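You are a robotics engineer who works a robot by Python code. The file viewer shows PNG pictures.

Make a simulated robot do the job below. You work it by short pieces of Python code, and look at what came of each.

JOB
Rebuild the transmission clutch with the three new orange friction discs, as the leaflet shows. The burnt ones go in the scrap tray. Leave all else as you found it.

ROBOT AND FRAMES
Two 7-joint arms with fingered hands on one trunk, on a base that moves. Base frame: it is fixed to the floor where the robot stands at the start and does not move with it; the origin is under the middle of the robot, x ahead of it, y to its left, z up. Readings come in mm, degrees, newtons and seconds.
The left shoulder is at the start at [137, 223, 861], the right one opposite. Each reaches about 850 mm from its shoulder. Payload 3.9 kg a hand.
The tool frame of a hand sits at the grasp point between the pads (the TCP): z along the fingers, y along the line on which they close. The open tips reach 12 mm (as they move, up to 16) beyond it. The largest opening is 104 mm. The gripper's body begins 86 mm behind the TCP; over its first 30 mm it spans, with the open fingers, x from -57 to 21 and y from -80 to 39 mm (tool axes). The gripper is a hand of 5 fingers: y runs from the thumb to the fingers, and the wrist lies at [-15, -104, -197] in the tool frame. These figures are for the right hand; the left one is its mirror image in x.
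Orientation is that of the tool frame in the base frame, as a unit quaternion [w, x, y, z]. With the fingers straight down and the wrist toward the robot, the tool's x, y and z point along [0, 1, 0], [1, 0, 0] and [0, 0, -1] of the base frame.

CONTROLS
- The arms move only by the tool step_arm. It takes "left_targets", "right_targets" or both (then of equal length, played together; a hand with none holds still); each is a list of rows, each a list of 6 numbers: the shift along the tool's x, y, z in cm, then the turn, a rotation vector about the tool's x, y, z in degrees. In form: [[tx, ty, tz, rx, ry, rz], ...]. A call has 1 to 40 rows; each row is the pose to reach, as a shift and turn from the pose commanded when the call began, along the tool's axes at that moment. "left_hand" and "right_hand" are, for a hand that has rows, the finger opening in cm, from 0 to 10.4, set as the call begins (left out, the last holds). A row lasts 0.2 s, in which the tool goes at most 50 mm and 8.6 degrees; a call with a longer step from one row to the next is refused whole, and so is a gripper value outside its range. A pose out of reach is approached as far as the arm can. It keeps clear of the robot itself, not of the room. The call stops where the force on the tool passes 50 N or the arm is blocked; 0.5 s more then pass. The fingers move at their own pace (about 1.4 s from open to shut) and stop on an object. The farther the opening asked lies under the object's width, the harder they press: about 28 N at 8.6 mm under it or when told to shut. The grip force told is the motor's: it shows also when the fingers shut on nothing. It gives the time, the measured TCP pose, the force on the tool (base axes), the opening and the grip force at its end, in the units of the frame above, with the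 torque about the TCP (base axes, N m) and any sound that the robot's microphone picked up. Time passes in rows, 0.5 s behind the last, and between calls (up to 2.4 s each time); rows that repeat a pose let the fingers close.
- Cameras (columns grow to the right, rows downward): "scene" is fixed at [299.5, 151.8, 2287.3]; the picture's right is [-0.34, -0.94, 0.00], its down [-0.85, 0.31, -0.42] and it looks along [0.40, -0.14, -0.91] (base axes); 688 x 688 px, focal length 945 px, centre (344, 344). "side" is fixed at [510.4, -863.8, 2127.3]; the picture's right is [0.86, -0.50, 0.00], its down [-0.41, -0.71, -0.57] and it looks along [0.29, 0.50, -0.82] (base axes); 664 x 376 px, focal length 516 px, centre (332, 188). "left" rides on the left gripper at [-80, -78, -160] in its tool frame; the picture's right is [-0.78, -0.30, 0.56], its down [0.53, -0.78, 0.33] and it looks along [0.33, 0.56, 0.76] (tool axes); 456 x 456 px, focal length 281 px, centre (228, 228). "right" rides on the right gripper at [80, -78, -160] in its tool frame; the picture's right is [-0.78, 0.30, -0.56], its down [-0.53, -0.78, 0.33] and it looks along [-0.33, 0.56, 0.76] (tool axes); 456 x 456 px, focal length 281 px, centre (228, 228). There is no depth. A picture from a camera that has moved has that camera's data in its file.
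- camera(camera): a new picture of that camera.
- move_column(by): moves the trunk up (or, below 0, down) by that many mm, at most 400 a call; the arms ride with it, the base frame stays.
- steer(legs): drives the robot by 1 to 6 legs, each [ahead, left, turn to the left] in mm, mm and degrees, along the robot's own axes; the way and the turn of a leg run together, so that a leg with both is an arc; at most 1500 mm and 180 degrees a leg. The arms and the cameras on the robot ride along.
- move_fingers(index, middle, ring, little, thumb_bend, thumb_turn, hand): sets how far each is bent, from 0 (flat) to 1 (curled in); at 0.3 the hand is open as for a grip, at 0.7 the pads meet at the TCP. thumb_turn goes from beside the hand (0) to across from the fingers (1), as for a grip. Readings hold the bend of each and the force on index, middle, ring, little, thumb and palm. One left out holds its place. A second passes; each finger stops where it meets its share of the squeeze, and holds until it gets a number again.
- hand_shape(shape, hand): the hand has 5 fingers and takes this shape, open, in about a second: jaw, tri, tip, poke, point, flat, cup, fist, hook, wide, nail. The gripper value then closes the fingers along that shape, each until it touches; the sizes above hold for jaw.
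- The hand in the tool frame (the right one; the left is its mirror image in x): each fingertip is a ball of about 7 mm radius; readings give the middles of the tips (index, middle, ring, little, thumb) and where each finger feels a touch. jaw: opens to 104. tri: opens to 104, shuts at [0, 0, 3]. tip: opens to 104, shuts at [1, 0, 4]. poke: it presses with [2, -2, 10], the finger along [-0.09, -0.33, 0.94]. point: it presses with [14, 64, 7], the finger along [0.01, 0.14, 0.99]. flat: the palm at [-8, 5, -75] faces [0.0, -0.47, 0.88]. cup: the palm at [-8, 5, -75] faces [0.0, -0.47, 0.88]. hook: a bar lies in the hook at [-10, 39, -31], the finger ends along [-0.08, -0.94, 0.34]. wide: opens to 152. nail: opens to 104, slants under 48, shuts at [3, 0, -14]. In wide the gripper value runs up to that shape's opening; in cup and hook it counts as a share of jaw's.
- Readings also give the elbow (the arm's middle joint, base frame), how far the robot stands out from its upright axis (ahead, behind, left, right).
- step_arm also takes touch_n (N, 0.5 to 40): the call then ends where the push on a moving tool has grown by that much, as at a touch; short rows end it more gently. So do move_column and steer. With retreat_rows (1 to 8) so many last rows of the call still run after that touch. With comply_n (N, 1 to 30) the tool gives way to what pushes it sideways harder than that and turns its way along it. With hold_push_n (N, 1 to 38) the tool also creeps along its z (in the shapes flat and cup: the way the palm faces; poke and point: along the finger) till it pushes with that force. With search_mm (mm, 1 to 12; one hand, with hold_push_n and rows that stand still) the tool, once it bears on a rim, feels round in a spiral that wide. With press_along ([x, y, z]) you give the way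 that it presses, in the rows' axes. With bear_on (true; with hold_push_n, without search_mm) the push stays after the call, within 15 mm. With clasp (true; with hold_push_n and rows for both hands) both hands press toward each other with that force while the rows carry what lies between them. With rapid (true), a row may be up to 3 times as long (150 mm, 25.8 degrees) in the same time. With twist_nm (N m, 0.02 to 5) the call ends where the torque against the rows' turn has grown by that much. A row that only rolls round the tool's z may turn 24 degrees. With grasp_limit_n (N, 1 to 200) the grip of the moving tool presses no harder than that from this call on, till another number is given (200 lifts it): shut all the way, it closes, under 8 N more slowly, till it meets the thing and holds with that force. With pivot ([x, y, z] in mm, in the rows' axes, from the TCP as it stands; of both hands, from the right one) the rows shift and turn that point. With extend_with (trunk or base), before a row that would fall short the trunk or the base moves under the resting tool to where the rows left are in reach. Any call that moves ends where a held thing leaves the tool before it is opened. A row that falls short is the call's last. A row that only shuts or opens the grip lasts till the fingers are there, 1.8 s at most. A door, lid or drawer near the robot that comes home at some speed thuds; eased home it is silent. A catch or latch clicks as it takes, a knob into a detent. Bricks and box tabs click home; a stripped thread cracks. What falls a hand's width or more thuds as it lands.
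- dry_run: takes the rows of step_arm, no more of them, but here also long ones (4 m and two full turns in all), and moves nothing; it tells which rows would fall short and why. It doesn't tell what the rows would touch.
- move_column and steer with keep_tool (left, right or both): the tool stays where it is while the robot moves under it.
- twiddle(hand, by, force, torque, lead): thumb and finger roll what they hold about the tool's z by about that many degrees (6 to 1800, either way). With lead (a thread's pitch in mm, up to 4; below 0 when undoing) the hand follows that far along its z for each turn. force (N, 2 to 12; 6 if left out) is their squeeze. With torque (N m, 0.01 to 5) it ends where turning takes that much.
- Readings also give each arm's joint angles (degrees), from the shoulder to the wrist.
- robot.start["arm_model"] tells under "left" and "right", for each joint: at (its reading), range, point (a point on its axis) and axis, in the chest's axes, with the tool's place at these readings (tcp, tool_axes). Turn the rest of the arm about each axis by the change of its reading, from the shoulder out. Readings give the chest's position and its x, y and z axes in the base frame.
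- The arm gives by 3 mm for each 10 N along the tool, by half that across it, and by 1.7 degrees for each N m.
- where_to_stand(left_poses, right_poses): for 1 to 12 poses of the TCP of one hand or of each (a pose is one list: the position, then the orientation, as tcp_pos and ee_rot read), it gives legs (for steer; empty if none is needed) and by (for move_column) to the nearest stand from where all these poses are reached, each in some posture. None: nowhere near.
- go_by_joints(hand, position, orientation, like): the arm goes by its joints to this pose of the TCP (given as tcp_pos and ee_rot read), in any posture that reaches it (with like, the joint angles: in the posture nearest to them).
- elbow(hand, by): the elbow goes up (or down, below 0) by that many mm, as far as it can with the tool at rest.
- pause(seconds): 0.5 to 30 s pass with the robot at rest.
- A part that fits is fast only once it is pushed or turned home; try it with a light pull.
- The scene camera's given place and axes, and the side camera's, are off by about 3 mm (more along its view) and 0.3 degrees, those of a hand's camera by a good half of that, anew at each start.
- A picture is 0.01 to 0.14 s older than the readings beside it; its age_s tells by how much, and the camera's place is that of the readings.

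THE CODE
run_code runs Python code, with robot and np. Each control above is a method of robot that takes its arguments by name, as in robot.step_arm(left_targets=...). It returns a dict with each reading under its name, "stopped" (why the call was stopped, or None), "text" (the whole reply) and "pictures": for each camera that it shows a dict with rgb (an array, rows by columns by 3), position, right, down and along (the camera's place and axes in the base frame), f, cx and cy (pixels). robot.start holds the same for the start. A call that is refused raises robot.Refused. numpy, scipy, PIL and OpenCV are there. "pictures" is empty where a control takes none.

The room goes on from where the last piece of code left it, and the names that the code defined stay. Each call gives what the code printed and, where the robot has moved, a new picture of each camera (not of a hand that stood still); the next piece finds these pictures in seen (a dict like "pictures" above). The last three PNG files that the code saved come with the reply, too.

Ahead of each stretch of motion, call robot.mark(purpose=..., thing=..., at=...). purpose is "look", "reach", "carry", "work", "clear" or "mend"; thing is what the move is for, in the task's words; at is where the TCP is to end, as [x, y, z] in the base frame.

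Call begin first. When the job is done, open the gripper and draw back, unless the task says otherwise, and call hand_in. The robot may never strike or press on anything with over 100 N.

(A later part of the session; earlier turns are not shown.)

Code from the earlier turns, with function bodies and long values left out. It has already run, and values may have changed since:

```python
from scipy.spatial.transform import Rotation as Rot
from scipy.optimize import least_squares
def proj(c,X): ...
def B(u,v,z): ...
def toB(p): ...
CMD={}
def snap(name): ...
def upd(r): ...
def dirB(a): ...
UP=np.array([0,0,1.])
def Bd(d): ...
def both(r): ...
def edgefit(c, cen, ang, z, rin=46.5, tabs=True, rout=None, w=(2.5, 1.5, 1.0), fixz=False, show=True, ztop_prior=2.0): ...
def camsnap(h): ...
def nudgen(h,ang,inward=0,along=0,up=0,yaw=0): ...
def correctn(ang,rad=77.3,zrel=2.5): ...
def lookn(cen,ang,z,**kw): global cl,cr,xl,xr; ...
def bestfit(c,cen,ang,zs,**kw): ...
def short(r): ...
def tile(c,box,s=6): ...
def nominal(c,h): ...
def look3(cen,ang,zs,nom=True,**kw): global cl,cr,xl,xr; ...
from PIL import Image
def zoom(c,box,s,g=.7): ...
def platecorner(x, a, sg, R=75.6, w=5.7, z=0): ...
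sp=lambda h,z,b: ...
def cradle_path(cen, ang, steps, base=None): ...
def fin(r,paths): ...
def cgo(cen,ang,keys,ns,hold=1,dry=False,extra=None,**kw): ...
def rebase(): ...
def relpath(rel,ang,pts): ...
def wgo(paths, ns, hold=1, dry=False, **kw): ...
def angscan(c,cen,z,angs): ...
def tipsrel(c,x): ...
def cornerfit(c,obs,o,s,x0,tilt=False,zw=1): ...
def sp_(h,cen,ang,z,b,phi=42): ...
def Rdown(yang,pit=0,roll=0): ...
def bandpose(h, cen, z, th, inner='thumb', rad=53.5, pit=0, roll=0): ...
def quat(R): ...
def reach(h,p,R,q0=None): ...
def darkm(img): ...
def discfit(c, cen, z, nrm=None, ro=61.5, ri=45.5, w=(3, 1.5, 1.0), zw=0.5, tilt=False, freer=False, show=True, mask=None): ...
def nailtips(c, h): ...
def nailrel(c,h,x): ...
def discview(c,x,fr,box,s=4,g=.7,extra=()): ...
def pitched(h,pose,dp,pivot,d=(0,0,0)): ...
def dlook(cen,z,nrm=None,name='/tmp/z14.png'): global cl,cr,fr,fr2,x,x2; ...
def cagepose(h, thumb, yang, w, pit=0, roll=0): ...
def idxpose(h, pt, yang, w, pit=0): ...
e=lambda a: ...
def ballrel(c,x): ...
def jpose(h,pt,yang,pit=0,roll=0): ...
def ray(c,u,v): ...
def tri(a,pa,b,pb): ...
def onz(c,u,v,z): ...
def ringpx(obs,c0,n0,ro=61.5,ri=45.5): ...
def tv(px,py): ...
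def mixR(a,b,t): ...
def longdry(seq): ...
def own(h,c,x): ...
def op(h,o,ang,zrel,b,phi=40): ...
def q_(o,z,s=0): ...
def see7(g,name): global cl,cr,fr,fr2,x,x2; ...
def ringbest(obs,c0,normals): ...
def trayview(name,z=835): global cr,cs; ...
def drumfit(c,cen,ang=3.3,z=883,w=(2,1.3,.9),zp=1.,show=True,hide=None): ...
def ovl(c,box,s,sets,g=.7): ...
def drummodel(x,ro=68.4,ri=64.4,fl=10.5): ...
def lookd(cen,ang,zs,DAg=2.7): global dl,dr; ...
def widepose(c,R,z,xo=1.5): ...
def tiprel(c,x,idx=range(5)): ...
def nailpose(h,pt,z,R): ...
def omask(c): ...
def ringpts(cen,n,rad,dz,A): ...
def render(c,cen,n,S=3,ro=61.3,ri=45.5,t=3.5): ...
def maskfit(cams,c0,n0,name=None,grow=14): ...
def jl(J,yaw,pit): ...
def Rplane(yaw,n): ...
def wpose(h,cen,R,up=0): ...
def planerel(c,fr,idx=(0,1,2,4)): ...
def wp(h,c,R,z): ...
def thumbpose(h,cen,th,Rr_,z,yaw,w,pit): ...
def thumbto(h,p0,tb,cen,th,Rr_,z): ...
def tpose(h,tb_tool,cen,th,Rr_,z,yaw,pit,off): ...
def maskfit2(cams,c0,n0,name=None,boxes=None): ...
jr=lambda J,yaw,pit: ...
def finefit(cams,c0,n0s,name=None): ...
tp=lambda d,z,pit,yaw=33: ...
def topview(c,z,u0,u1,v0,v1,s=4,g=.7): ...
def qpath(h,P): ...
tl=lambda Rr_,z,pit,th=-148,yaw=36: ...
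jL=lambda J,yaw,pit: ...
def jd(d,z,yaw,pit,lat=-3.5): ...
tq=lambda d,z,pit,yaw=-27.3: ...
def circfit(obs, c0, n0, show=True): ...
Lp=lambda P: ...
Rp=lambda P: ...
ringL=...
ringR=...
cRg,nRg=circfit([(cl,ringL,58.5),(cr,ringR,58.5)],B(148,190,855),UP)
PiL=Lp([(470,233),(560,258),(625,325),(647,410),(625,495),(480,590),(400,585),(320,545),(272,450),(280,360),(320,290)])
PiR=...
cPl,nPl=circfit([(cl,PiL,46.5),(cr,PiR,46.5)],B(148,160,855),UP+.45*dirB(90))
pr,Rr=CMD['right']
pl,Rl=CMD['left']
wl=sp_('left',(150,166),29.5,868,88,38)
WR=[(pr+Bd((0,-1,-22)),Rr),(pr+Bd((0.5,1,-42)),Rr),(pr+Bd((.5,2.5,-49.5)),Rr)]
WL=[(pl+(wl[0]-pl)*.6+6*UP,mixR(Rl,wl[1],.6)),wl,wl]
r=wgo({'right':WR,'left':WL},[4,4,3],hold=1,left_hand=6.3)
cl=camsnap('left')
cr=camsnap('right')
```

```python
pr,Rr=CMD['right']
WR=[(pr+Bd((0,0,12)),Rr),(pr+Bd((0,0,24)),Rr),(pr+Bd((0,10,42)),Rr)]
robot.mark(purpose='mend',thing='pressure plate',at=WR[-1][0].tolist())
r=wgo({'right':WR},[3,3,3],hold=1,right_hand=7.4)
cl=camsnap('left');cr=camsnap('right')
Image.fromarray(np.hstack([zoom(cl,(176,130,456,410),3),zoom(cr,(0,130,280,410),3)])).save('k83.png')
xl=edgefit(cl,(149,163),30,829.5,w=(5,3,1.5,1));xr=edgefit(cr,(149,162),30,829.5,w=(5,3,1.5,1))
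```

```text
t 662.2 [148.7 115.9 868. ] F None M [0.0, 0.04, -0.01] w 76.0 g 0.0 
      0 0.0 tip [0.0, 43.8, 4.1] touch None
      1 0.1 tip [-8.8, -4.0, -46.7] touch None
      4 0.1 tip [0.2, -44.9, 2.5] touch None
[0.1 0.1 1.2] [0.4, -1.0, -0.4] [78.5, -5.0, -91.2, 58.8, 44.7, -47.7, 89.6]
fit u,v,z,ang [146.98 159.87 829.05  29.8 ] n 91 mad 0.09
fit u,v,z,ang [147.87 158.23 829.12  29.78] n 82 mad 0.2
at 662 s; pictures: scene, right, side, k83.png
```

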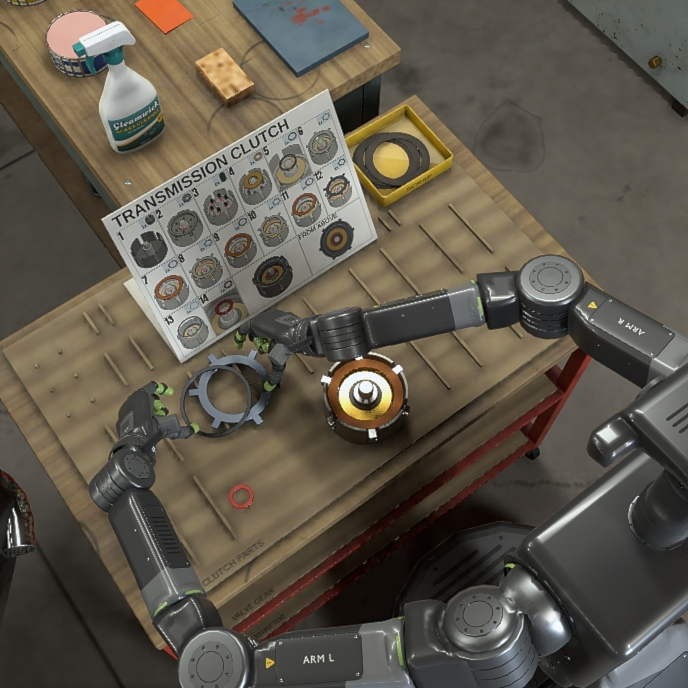

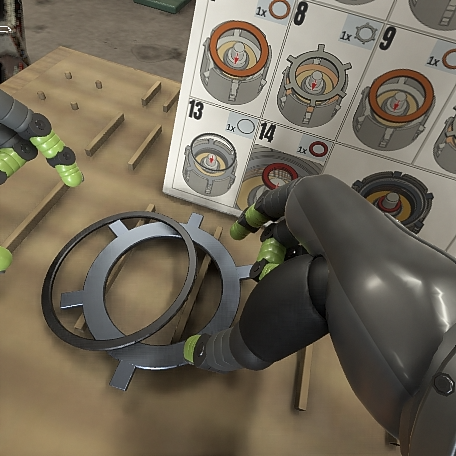

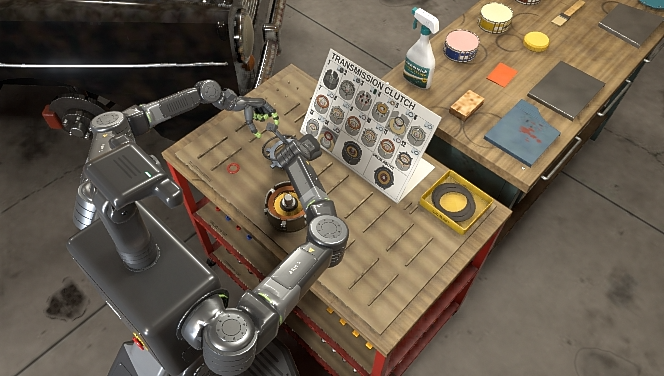

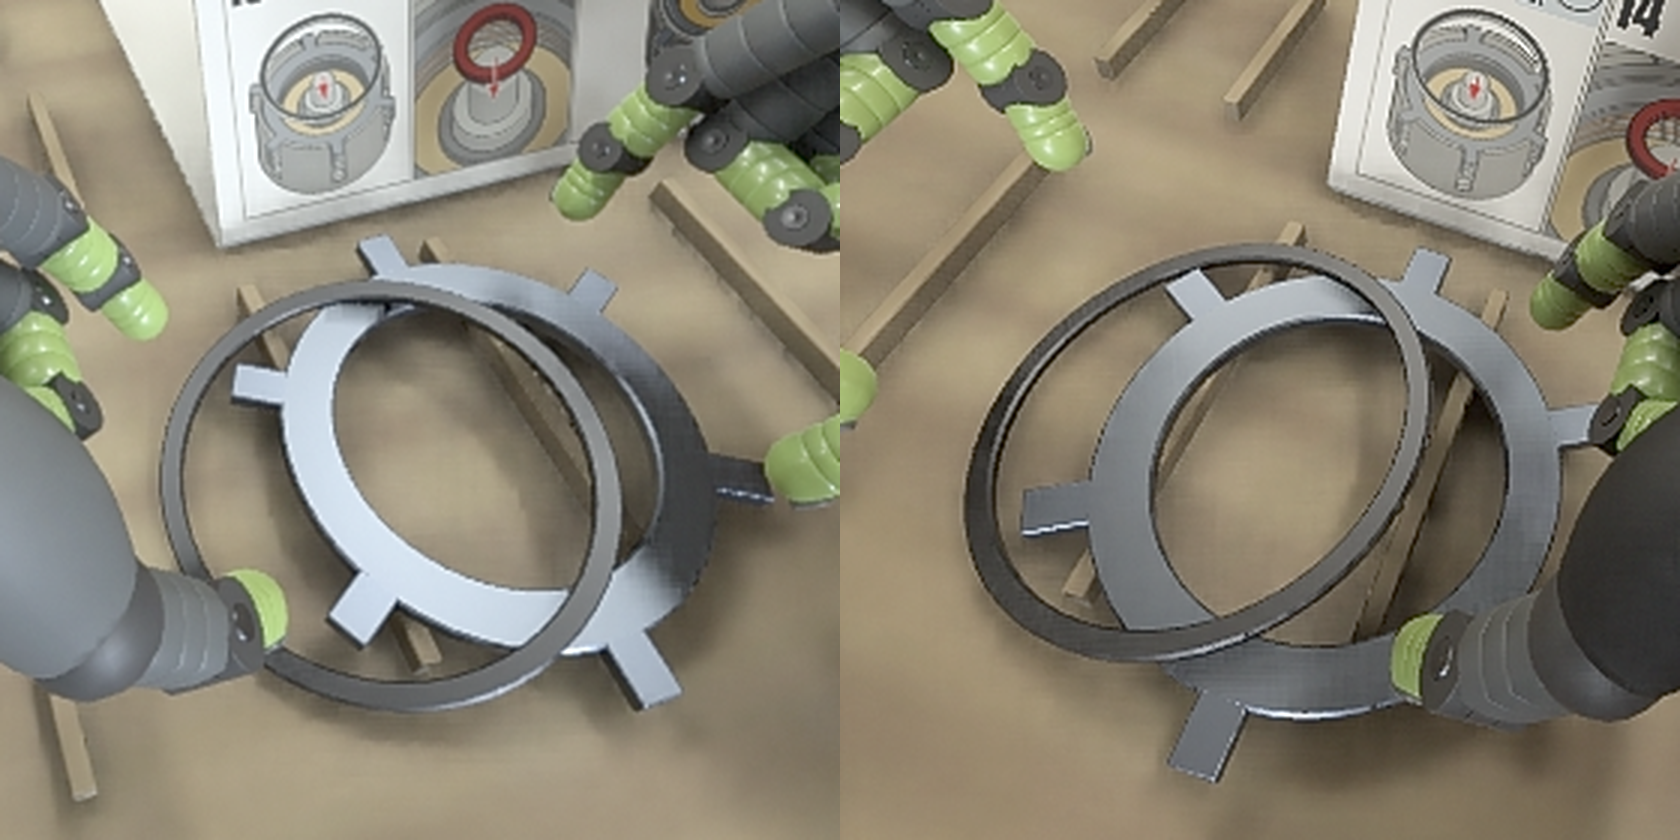

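```python
ringL=Lp([(370,290),(460,303),(540,355),(592,440),(605,520),(590,610),(530,678),(430,698),(340,683),(285,660),(180,540),(172,470),(195,390),(245,330),(300,300)])
ringR=Rp([(1270,253),(1350,275),(1405,330),(1420,410),(1395,500),(1330,580),(1250,630),(1150,647),(1050,622),(992,570),(978,490),(1005,400),(1070,325),(1170,270)])
cRg,nRg=circfit([(cl,ringL,58.5),(cr,ringR,58.5)],B(147,197,830),UP+.2*dirB(90))
nb=np.array([nRg@dirB(0),nRg@dirB(90)])/nRg[2]
for c in(cl,cr): x,fr=discfit(c,toB(cRg)[:2],toB(cRg)[2],nrm=nb,ro=61.5,ri=55.5,tilt=True,w=(2,1.3,.8))
Image.fromarray(discview(cr,x,fr,(20,180,260,410),4)).save('k84.png')
```

```text
centre [147.  196.3 828.3] tilt 11.5 dir 99.4 low [137.  255.8 816.1] high [157.  136.9 840.6] rms 1.42
disc [146.9 197.3 830. ] slope [-0.6 11.8] r [61.5 55.5] n 145 mad 0.17
disc [147.9 196.2 829.7] slope [ 0.  13.1] r [61.5 55.5] n 134 mad 0.13
at 662 s; pictures: k84.png
```

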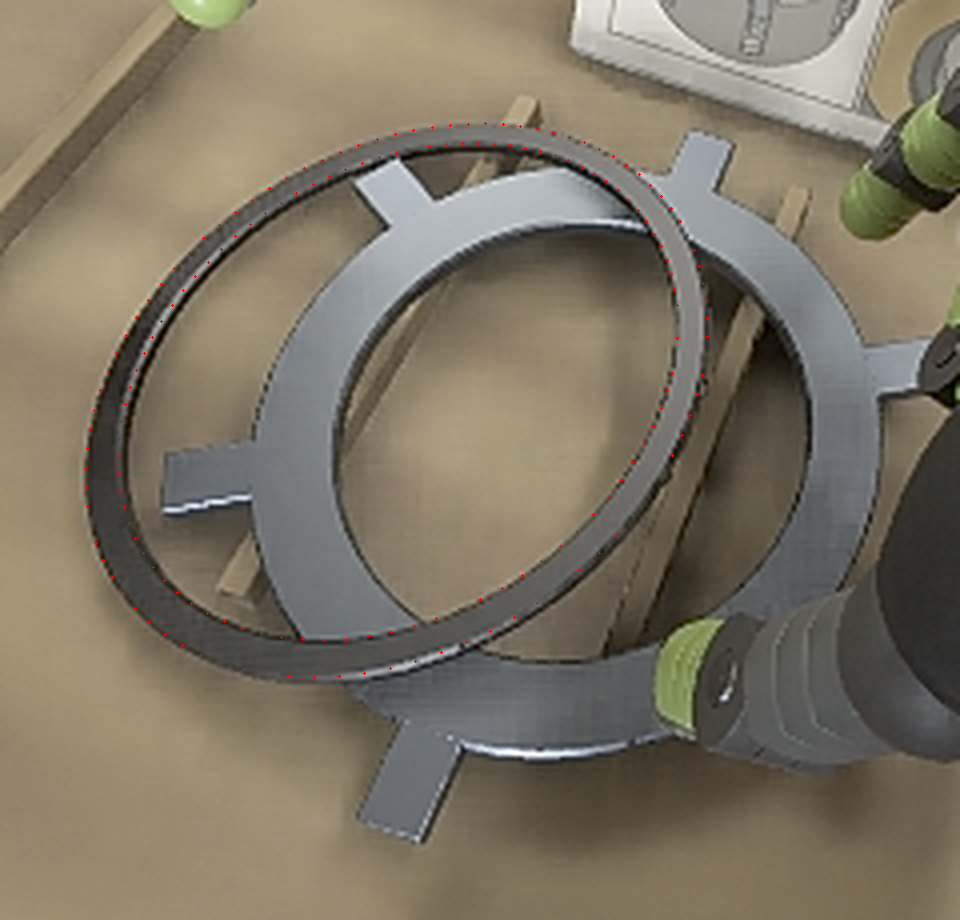

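```python
cP=np.array([147.4,159.0]);AP=29.8
# pose with both fingertip balls level; (u,v,z) is the middle between them
rk=lambda u,v,z: op('right',(u,v,z,AP),30,0,0,28)
W=[rk(147.6,140,864),rk(147.7,151.5,852)]
robot.mark(purpose='mend',thing='snap ring',at=W[-1][0].tolist())
r=wgo({'right':W},[3,3],hold=2,right_hand=3.4,grasp_limit_n=10)
cl=camsnap('left');cr=camsnap('right')
x,fr=discfit(cr,(147.9,196.2),829.7,nrm=(0,.225),ro=61.5,ri=55.5,tilt=True,w=(2,1.3,.8));planerel(cr,fr,(0,4))
xr=edgefit(cr,cP,AP,829.1)
Image.fromarray(np.hstack([zoom(cl,(176,130,456,410),3),discview(cr,x,fr,(60,130,340,410),3,extra=[cr['tips'][0],cr['tips'][4]])])).save('k85.png')
```

```text
t 663.8 [146.9 150.8 855.8] F [0.51, 0.14, -0.1] M [-0.02, -0.02, -0.01] w 36.0 g 0.1 
      0 0.0 tip [0.5, 23.4, 4.3] touch None
      1 0.0 tip [-8.8, -4.0, -46.7] touch None
      4 0.0 tip [-0.1, -25.6, 3.0] touch None
[-0.7  0.9  0.6] [-0.1, -0.2, -0.5] [76.6, -11.8, -90.7, 49.5, 44.5, -44.4, 87.0]
disc [147.9 194.9 829.7] slope [-0.1 13.4] r [61.5 55.5] n 129 mad 0.14
  tip 0 R 52.7 th -64.9 above top 12.7 [170.2 151.3 853. ]
  tip 4 R 56.0 th -118.4 above top 12.4 [121.2 149.7 853. ]
fit u,v,z,ang [148.01 157.08 828.77  29.95] n 75 mad 0.23
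at 664 s; pictures: scene, right, side, k85.png
```

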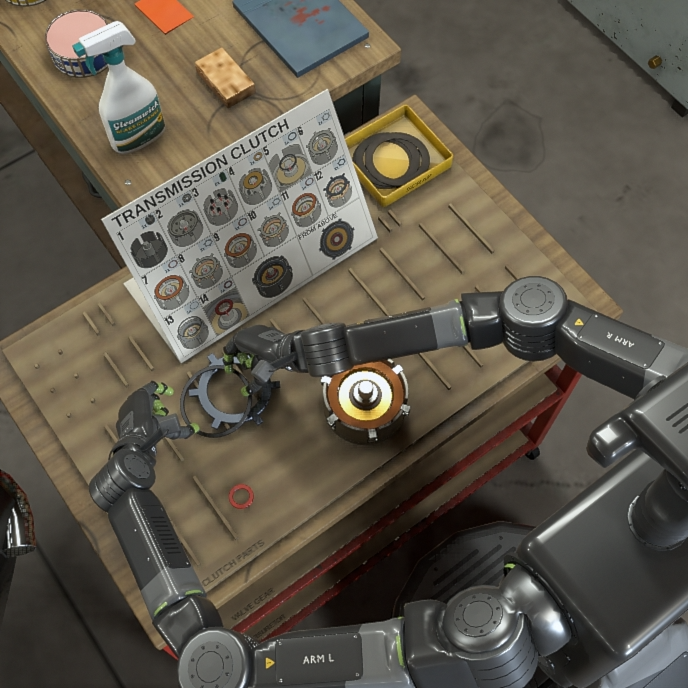

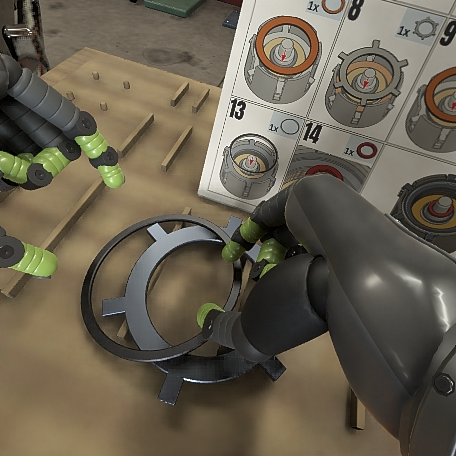

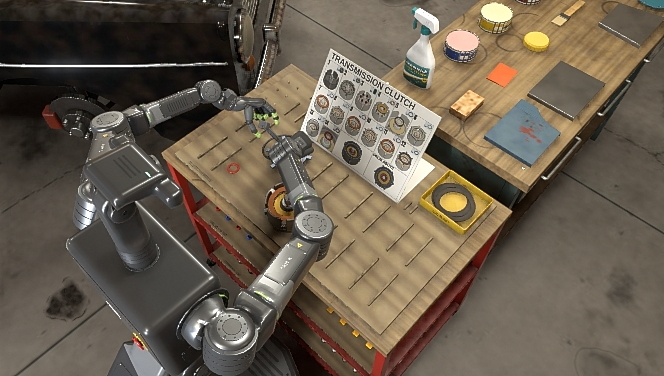

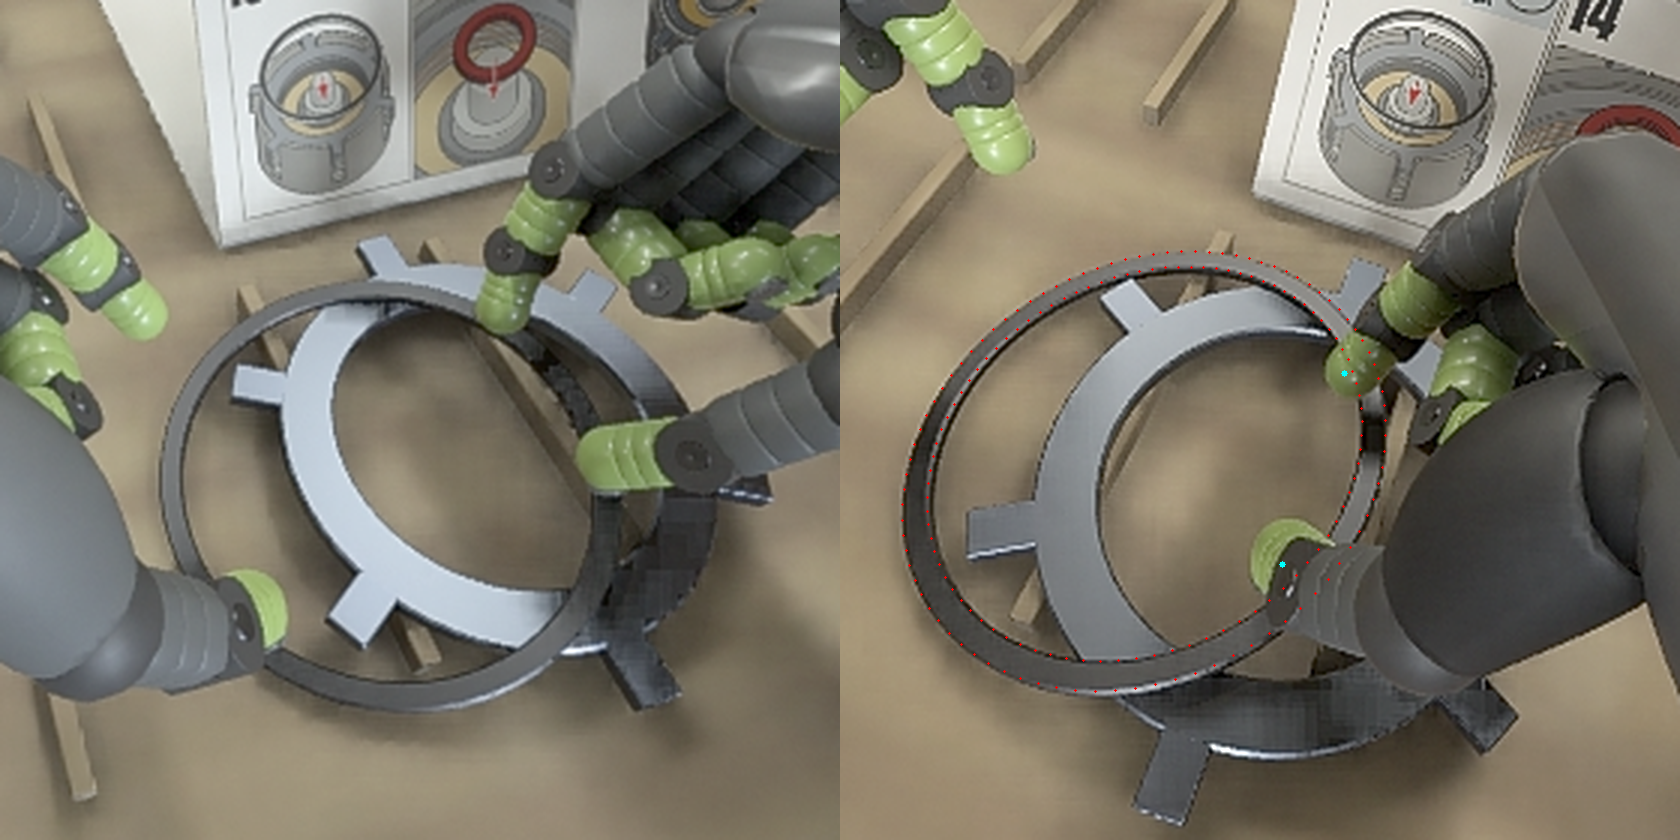

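```python
p0,R0=CMD['right'];m0=(cr['tips'][0]+cr['tips'][4])/2;Q=Rot.from_euler('z',-1.8,degrees=True)
def rkp(u,v,z): return (B(u,v,z)+Q.apply(p0-m0),Q*R0)
W=[rkp(147.9,151.8,846),rkp(147.9,150,840),rkp(147.9,148,836.6)]
robot.mark(purpose='mend',thing='snap ring',at=W[-1][0].tolist())
r=wgo({'right':W},[2,2,2],hold=0,touch_n=2.5)
cl=camsnap('left');cr=camsnap('right')
x,fr=discfit(cr,(147.9,194),831.8,nrm=(0,.02),ro=61.5,ri=55.5,tilt=True,w=(3,2,1.3,.8));planerel(cr,fr,(0,4))
xr=edgefit(cr,cP,AP,829.1)
Image.fromarray(np.hstack([zoom(cl,(176,130,456,410),3),discview(cr,x,fr,(40,130,320,410),3,extra=[cr['tips'][0],cr['tips'][4]])])).save('k86.png')
```

```text
t 665.3 [149.  149.9 841.8] F None M [0.03, -0.03, 0.02] w 32.8 g 0.0 
      0 1.9 tip [0.4, 23.5, 4.0] touch [-4.7, 27.0, 9.2]
      1 0.0 tip [-8.8, -4.0, -46.7] touch None
      4 0.1 tip [-0.1, -25.6, 3.0] touch None
[-0.8  2.6  2.9] [-0.9, 0.6, 1.9] [76.2, -12.9, -93.0, 47.1, 44.1, -43.1, 89.5]
disc [148.  194.4 832.7] slope [0.3 0.9] r [61.5 55.5] n 130 mad 0.13
  tip 0 R 50.8 th -60.3 above top 5.0 [173.2 150.4 838.3]
  tip 4 R 50.2 th -118.5 above top 4.7 [124.1 150.4 838.3]
fit u,v,z,ang [147.3  157.82 828.98  30.07] n 78 mad 0.13
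at 665 s; pictures: scene, right, side, k86.png
```

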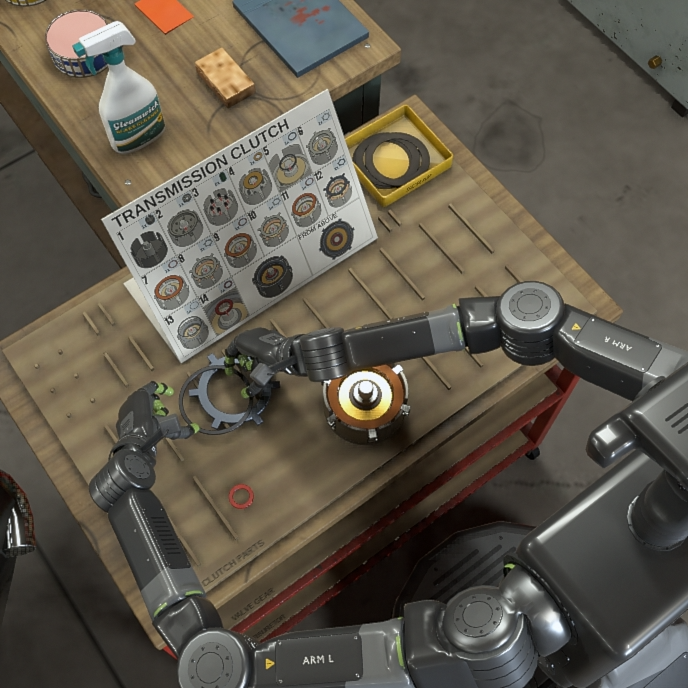

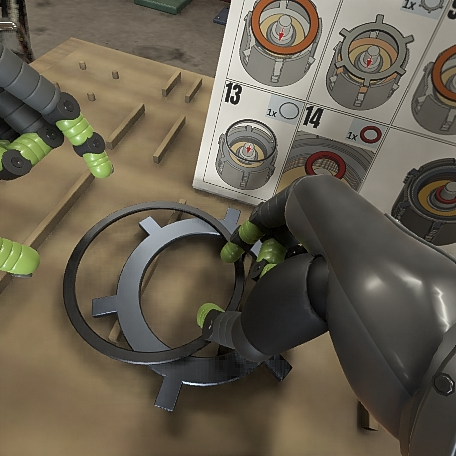

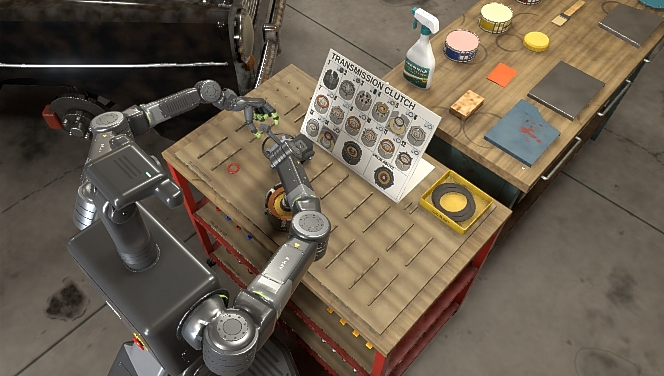

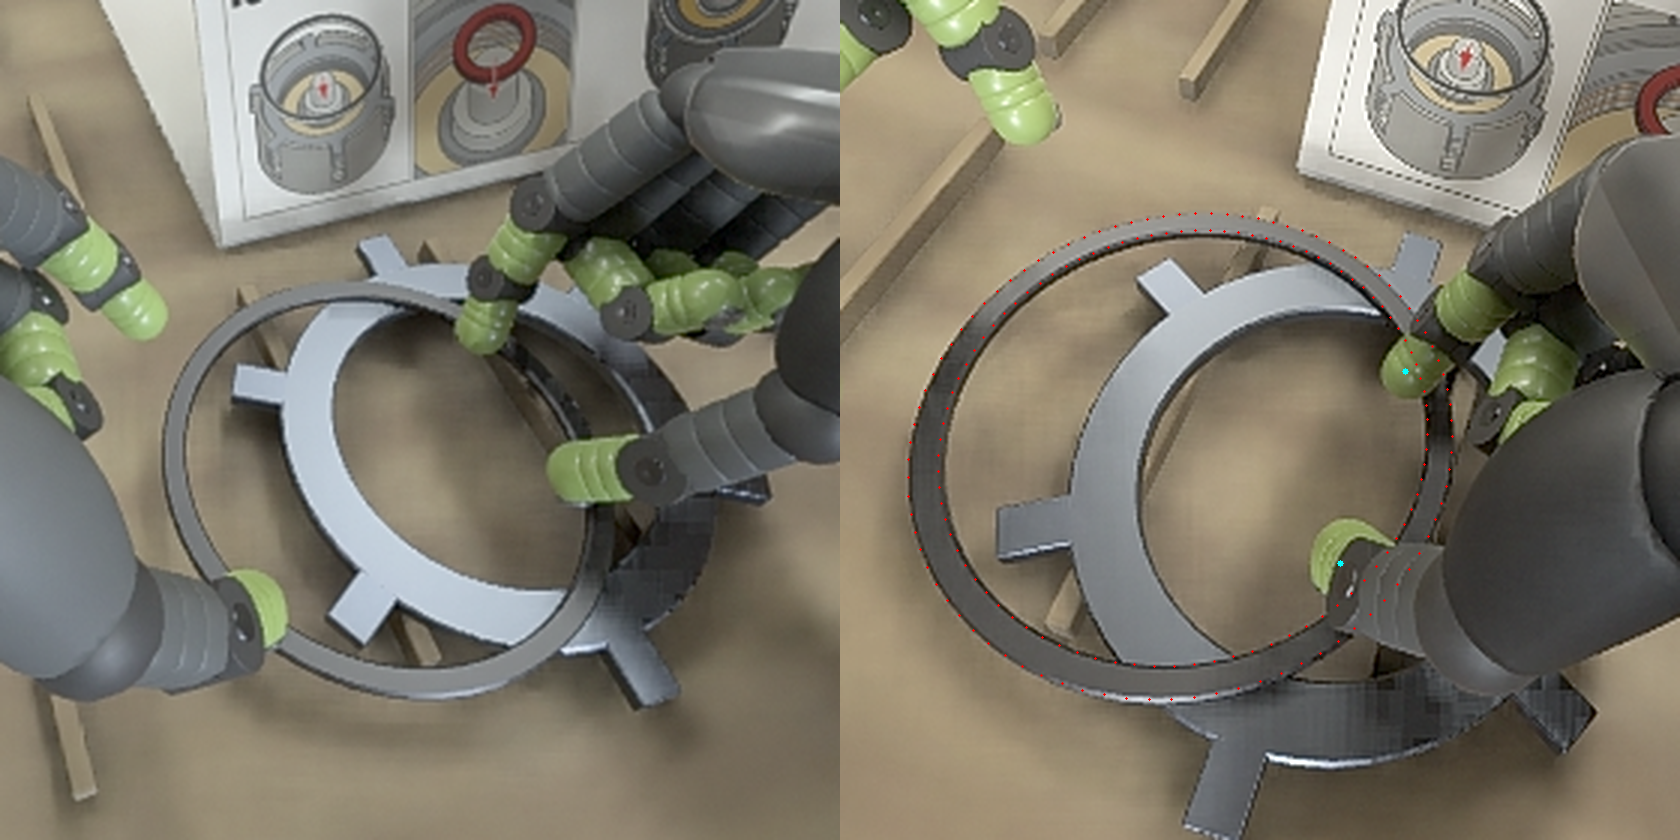

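```python
W=[rkp(147.4,136,836.6),rkp(147.0,126,837),rkp(146.8,116,837.4)]
robot.mark(purpose='mend',thing='snap ring',at=W[-1][0].tolist())
r=wgo({'right':W},[4,3,3],hold=0)
cl=camsnap('left');cr=camsnap('right')
x,fr=discfit(cr,(147.5,162),832.7,ro=61.5,ri=55.5,w=(3,2,1.3,.8));planerel(cr,fr,(0,4))
xr=edgefit(cr,cP,AP,829.1);xl=edgefit(cl,cP,AP,829.1)
x2,_=discfit(cl,x[:2]+[0,1],832.7,ro=61.5,ri=55.5,w=(3,2,1.3,.8))
print('ring minus plate',(x[:3]-xr[:3]).round(1),(x2[:3]-xl[:3]).round(1))
Image.fromarray(np.hstack([zoom(cl,(176,130,456,410),3),discview(cr,x,fr,(20,130,300,410),3,extra=[cr['tips'][0],cr['tips'][4]])])).save('k87.png')
```

```text
t 667.8 [148.  115.4 841.6] F None M [-0.02, 0.02, 0.03] w 35.8 g 0.1 
      0 1.0 tip [0.2, 24.1, 4.2] touch [-4.4, 27.3, 9.7]
      1 0.0 tip [-8.8, -4.6, -46.9] touch None
      4 1.6 tip [0.0, -26.3, 2.7] touch [-5.8, -29.2, 10.4]
[-0.8  0.1  2. ] [-1.7, 0.6, 2.9] [76.1, -5.6, -92.5, 56.8, 41.9, -45.1, 91.8]
disc [147. 161. 832.] slope [0. 0.] r [61.5 55.5] n 138 mad 0.14
  tip 0 R 50.3 th -61.5 above top 6.2 [171.  116.8 838.2]
  tip 4 R 51.5 th -120.9 above top 6.8 [120.6 116.8 838.8]
fit u,v,z,ang [146.27 157.47 829.08  30.09] n 78 mad 0.14
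fit u,v,z,ang [146.89 159.03 828.9   30.15] n 88 mad 0.09
disc [147.3 161.2 831.6] slope [-0. -0.] r [61.5 55.5] n 124 mad 0.09
ring minus plate [0.8 3.5 2.9] [0.4 2.2 2.7]
at 668 s; pictures: scene, right, side, k87.png
```

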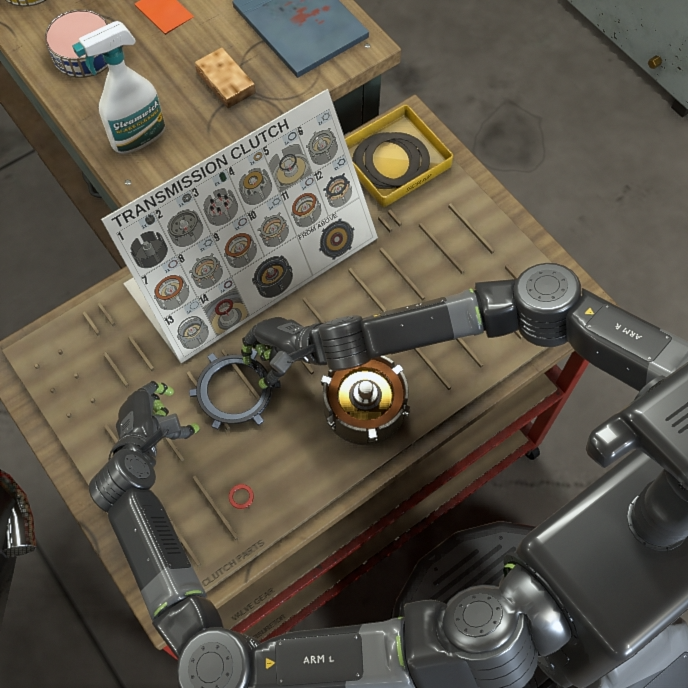

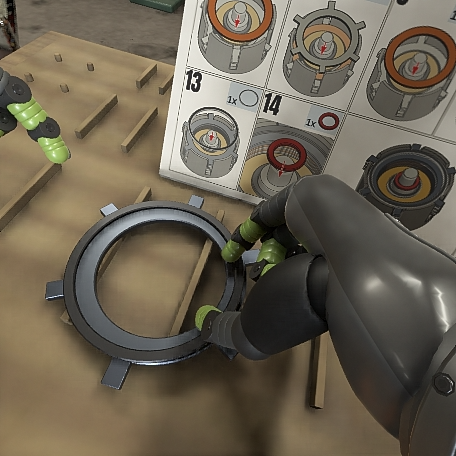

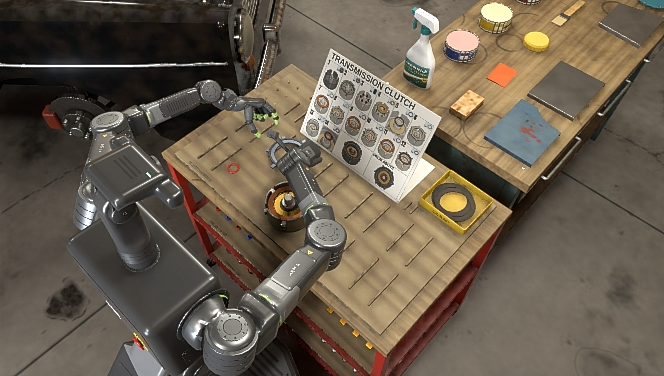

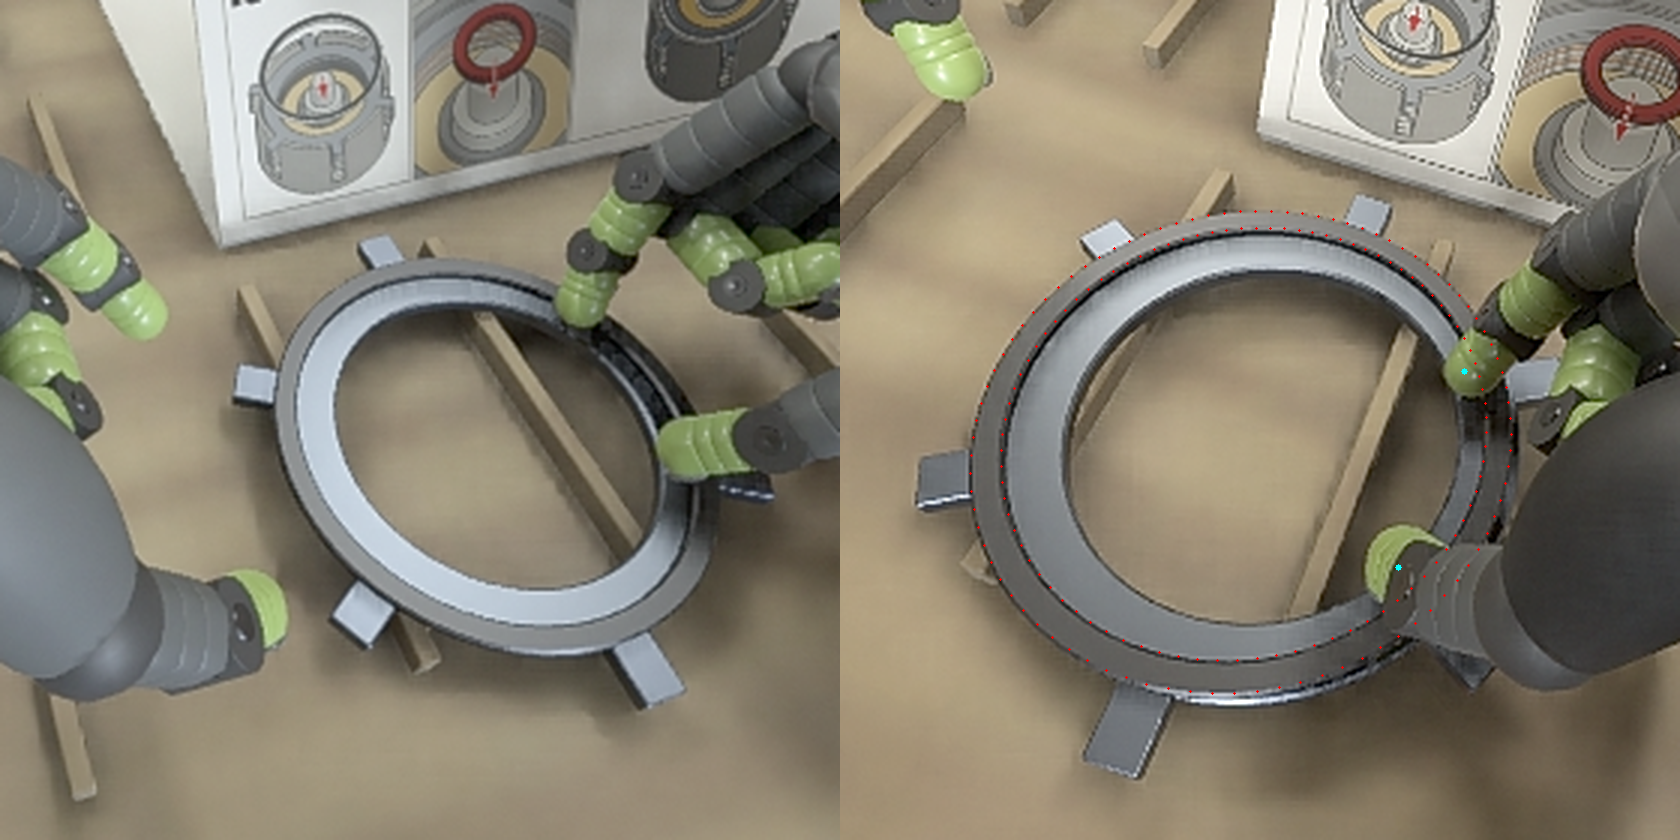

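```python
cP=np.array([146.7,158.3]);AP=30.1;PH=22
W=[rkp(146.3,113.0,837.4)]
r=wgo({'right':W},[2],hold=0)
hovP={h:sp_(h,cP,AP,832,77.5,PH) for h in('right','left')}
p,R=CMD['right'];pl,Rl=CMD['left']
WR=[(p+Bd((0,1.5,12)),R),sp_('right',cP,AP,851,66,25),sp_('right',cP,AP,843,77,PH),hovP['right']]
WL=[(pl,Rl),sp_('left',cP,AP,858,88,30),sp_('left',cP,AP,843,79,PH),hovP['left']]
robot.mark(purpose='reach',thing='pressure plate with the snap ring',at=hovP['right'][0].tolist())
r=wgo({'right':WR[:1]},[2],hold=0)
r=wgo({'right':WR[1:],'left':WL[1:]},[3,3,2],hold=1,right_hand=6.3,grasp_limit_n=10)
rel=look3(cP,AP,[829.1])
for c,xx in((cl,xl),(cr,xr)):
    x,fr=discfit(c,xx[:2],xx[2]+3,ro=61.5,ri=55.5,w=(2,1.3,.7),zw=3);print(' ring minus plate',(x[:3]-xx[:3]).round(1))
```

```text
t 668.8 [147.2 113.5 841.2] F None M [-0.01, 0.06, 0.0] w 35.4 g 0.1 
      0 0.5 tip [0.2, 24.1, 4.2] touch [-5.5, 27.3, 9.2]
      1 0.1 tip [-8.8, -4.6, -46.9] touch None
      4 2.2 tip [0.1, -24.1, 3.1] touch [-5.2, -27.2, 10.5]
[-1.1  1.1  1.5] [-1.0, 1.2, 1.6] [76.0, -5.1, -92.4, 57.5, 41.7, -45.2, 92.0]
t 669.6 [147.7 114.6 853.4] F None M [-0.03, -0.01, 0.01] w 36.5 g 0.1 
      0 0.0 tip [0.2, 24.1, 4.2] touch None
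      1 0.0 tip [-8.8, -4.6, -46.9] touch None
      4 0.0 tip [-0.9, -25.2, 3.1] touch None
[-0.6  0.7  1.7] [-0.2, -0.2, 0.4] [77.0, -5.0, -91.7, 58.3, 42.4, -46.4, 91.5]
t671.9 
  r z836.4 F[ 0.5 -0.7  1.1] | I 0.0 [0.4, 38.3, 4.0] None | T 0.0 [0.2, -38.4, 2.4] None
  l z835.4 F[ 0.3  0.4 -0.5] | I 0.1 [-0.1, 37.7, 4.1] None | T 0.0 [0.5, -39.2, 3.4] None
right [0.7 1.1 1.3] 60.3 0.1 [0.0, 0.0, 0.0, 0.0, 0.0, 0.1] [77.8, -1.7, -94.2, 61.3, 44.1, -48.7, 87.6]
left [-0.6  0.4  0.2] 61.4 0.1 [0.1, 0.0, 0.0, 0.1, 0.0, 0.1] [66.5, 56.9, -76.0, 77.9, 84.6, -36.6, 23.1]
fit [148.3 159.8 829.   30.2] (73, 0.13)
fit [147.5 157.1 828.6  30.1] (72, 0.09)
left index (c,b,vs top) [38.2 78.2  2.5] thumb [-39.2  78.4   3. ]
right index (c,b,vs top) [38.8 77.6  4. ] thumb [-38.6  77.8   4. ]
disc [148.7 159.  832. ] slope [-0. -0.] r [61.5 55.5] n 134 mad 0.08
 ring minus plate [ 0.5 -0.9  3. ]
disc [148.1 157.5 831.7] slope [0. 0.] r [61.5 55.5] n 136 mad 0.11
 ring minus plate [0.6 0.4 3. ]
at 672 s; pictures: scene, right, left, side, a.png
```

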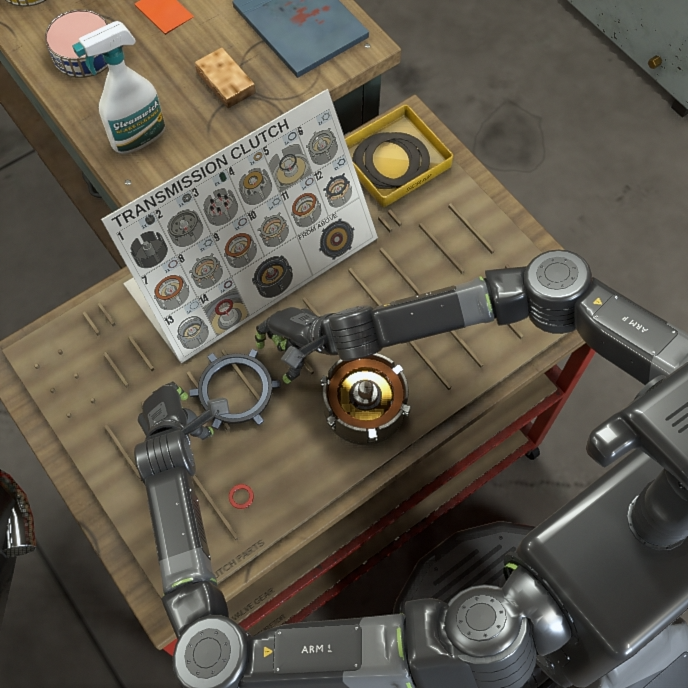

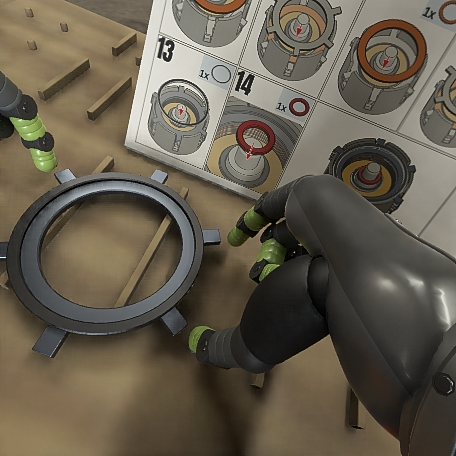

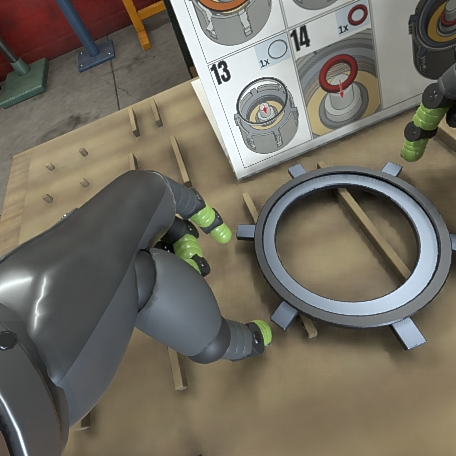

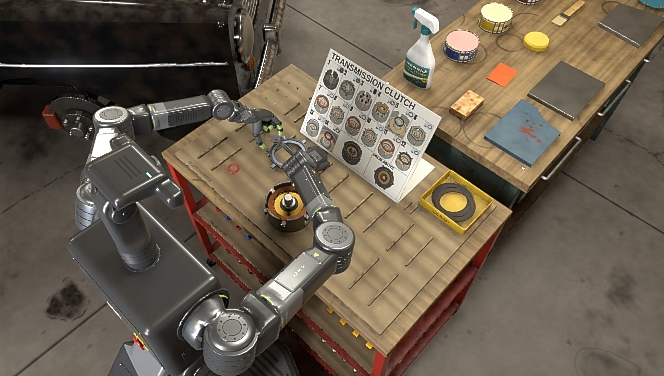

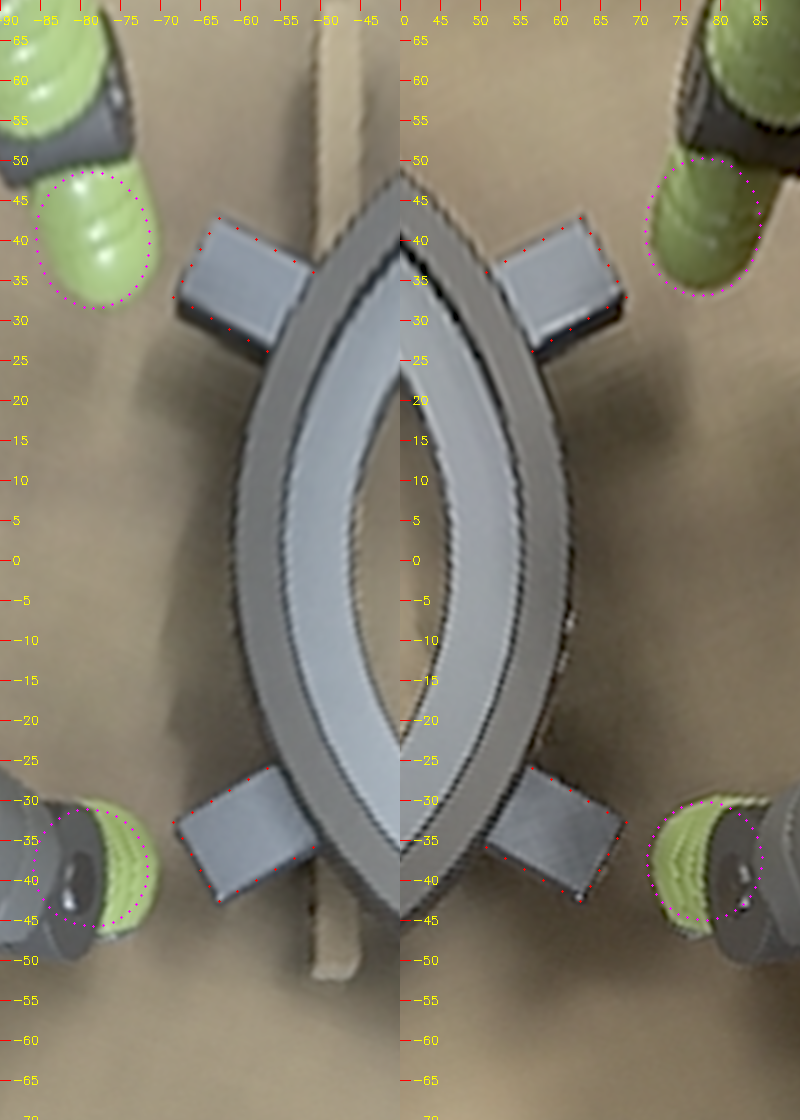

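```python
O={'right':own('right',cr,xr),'left':own('left',cl,xl)};print(O)
W={h:[op(h,O[h],30.15,-4,76,PH),op(h,O[h],30.15,-9.8,74.5,PH)] for h in O}
r=wgo(W,[2,4],hold=0,touch_n=2)
rel=look3(cP,AP,[828.9])
```

```text
{'right': array([146.63026671, 157.59114022, 828.00023462,  30.10962274]), 'left': array([147.40877633, 158.41527388, 829.28245002,  30.2359601 ])}
t673.6 stopped in row 6 (right hand): the force on the tool changed by as much as was asked; the commanded pose now lies on the row's line, as far along as the tool got
  r z825.0 F[ 0.2 -1.7  2.1] | I 0.1 [0.4, 38.3, 4.0] None | T 2.3 [0.1, -40.3, 3.0] [-5.7, -43.1, 11.2]
  l z824.9 F[ 0.4 -0.5  0.3] | I 0.1 [-0.1, 37.7, 4.1] None | T 0.1 [0.1, -39.4, 2.9] None
right [ 1.  -0.7  4.2] 64.3 0.0 [0.1, 0.0, 0.1, 0.0, 2.3, 0.0] [76.6, -2.5, -94.2, 59.5, 43.6, -47.7, 87.1]
left [-0.4  0.8  3.3] 63.0 0.1 [0.1, 0.0, 0.0, 0.0, 0.1, 0.0] [65.6, 56.1, -76.0, 77.1, 84.3, -35.7, 22.9]
fit [147.4 159.9 828.2  30.1] (73, 0.1)
fit [148.8 157.1 829.2  30.2] (73, 0.09)
left index (c,b,vs top) [39.2 75.  -6.7] thumb [-38.2  75.2  -6.4]
right index (c,b,vs top) [38.2 74.9 -7.5] thumb [-39.2  75.2  -7.3]
at 674 s; pictures: scene, right, left, side, a.png
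```

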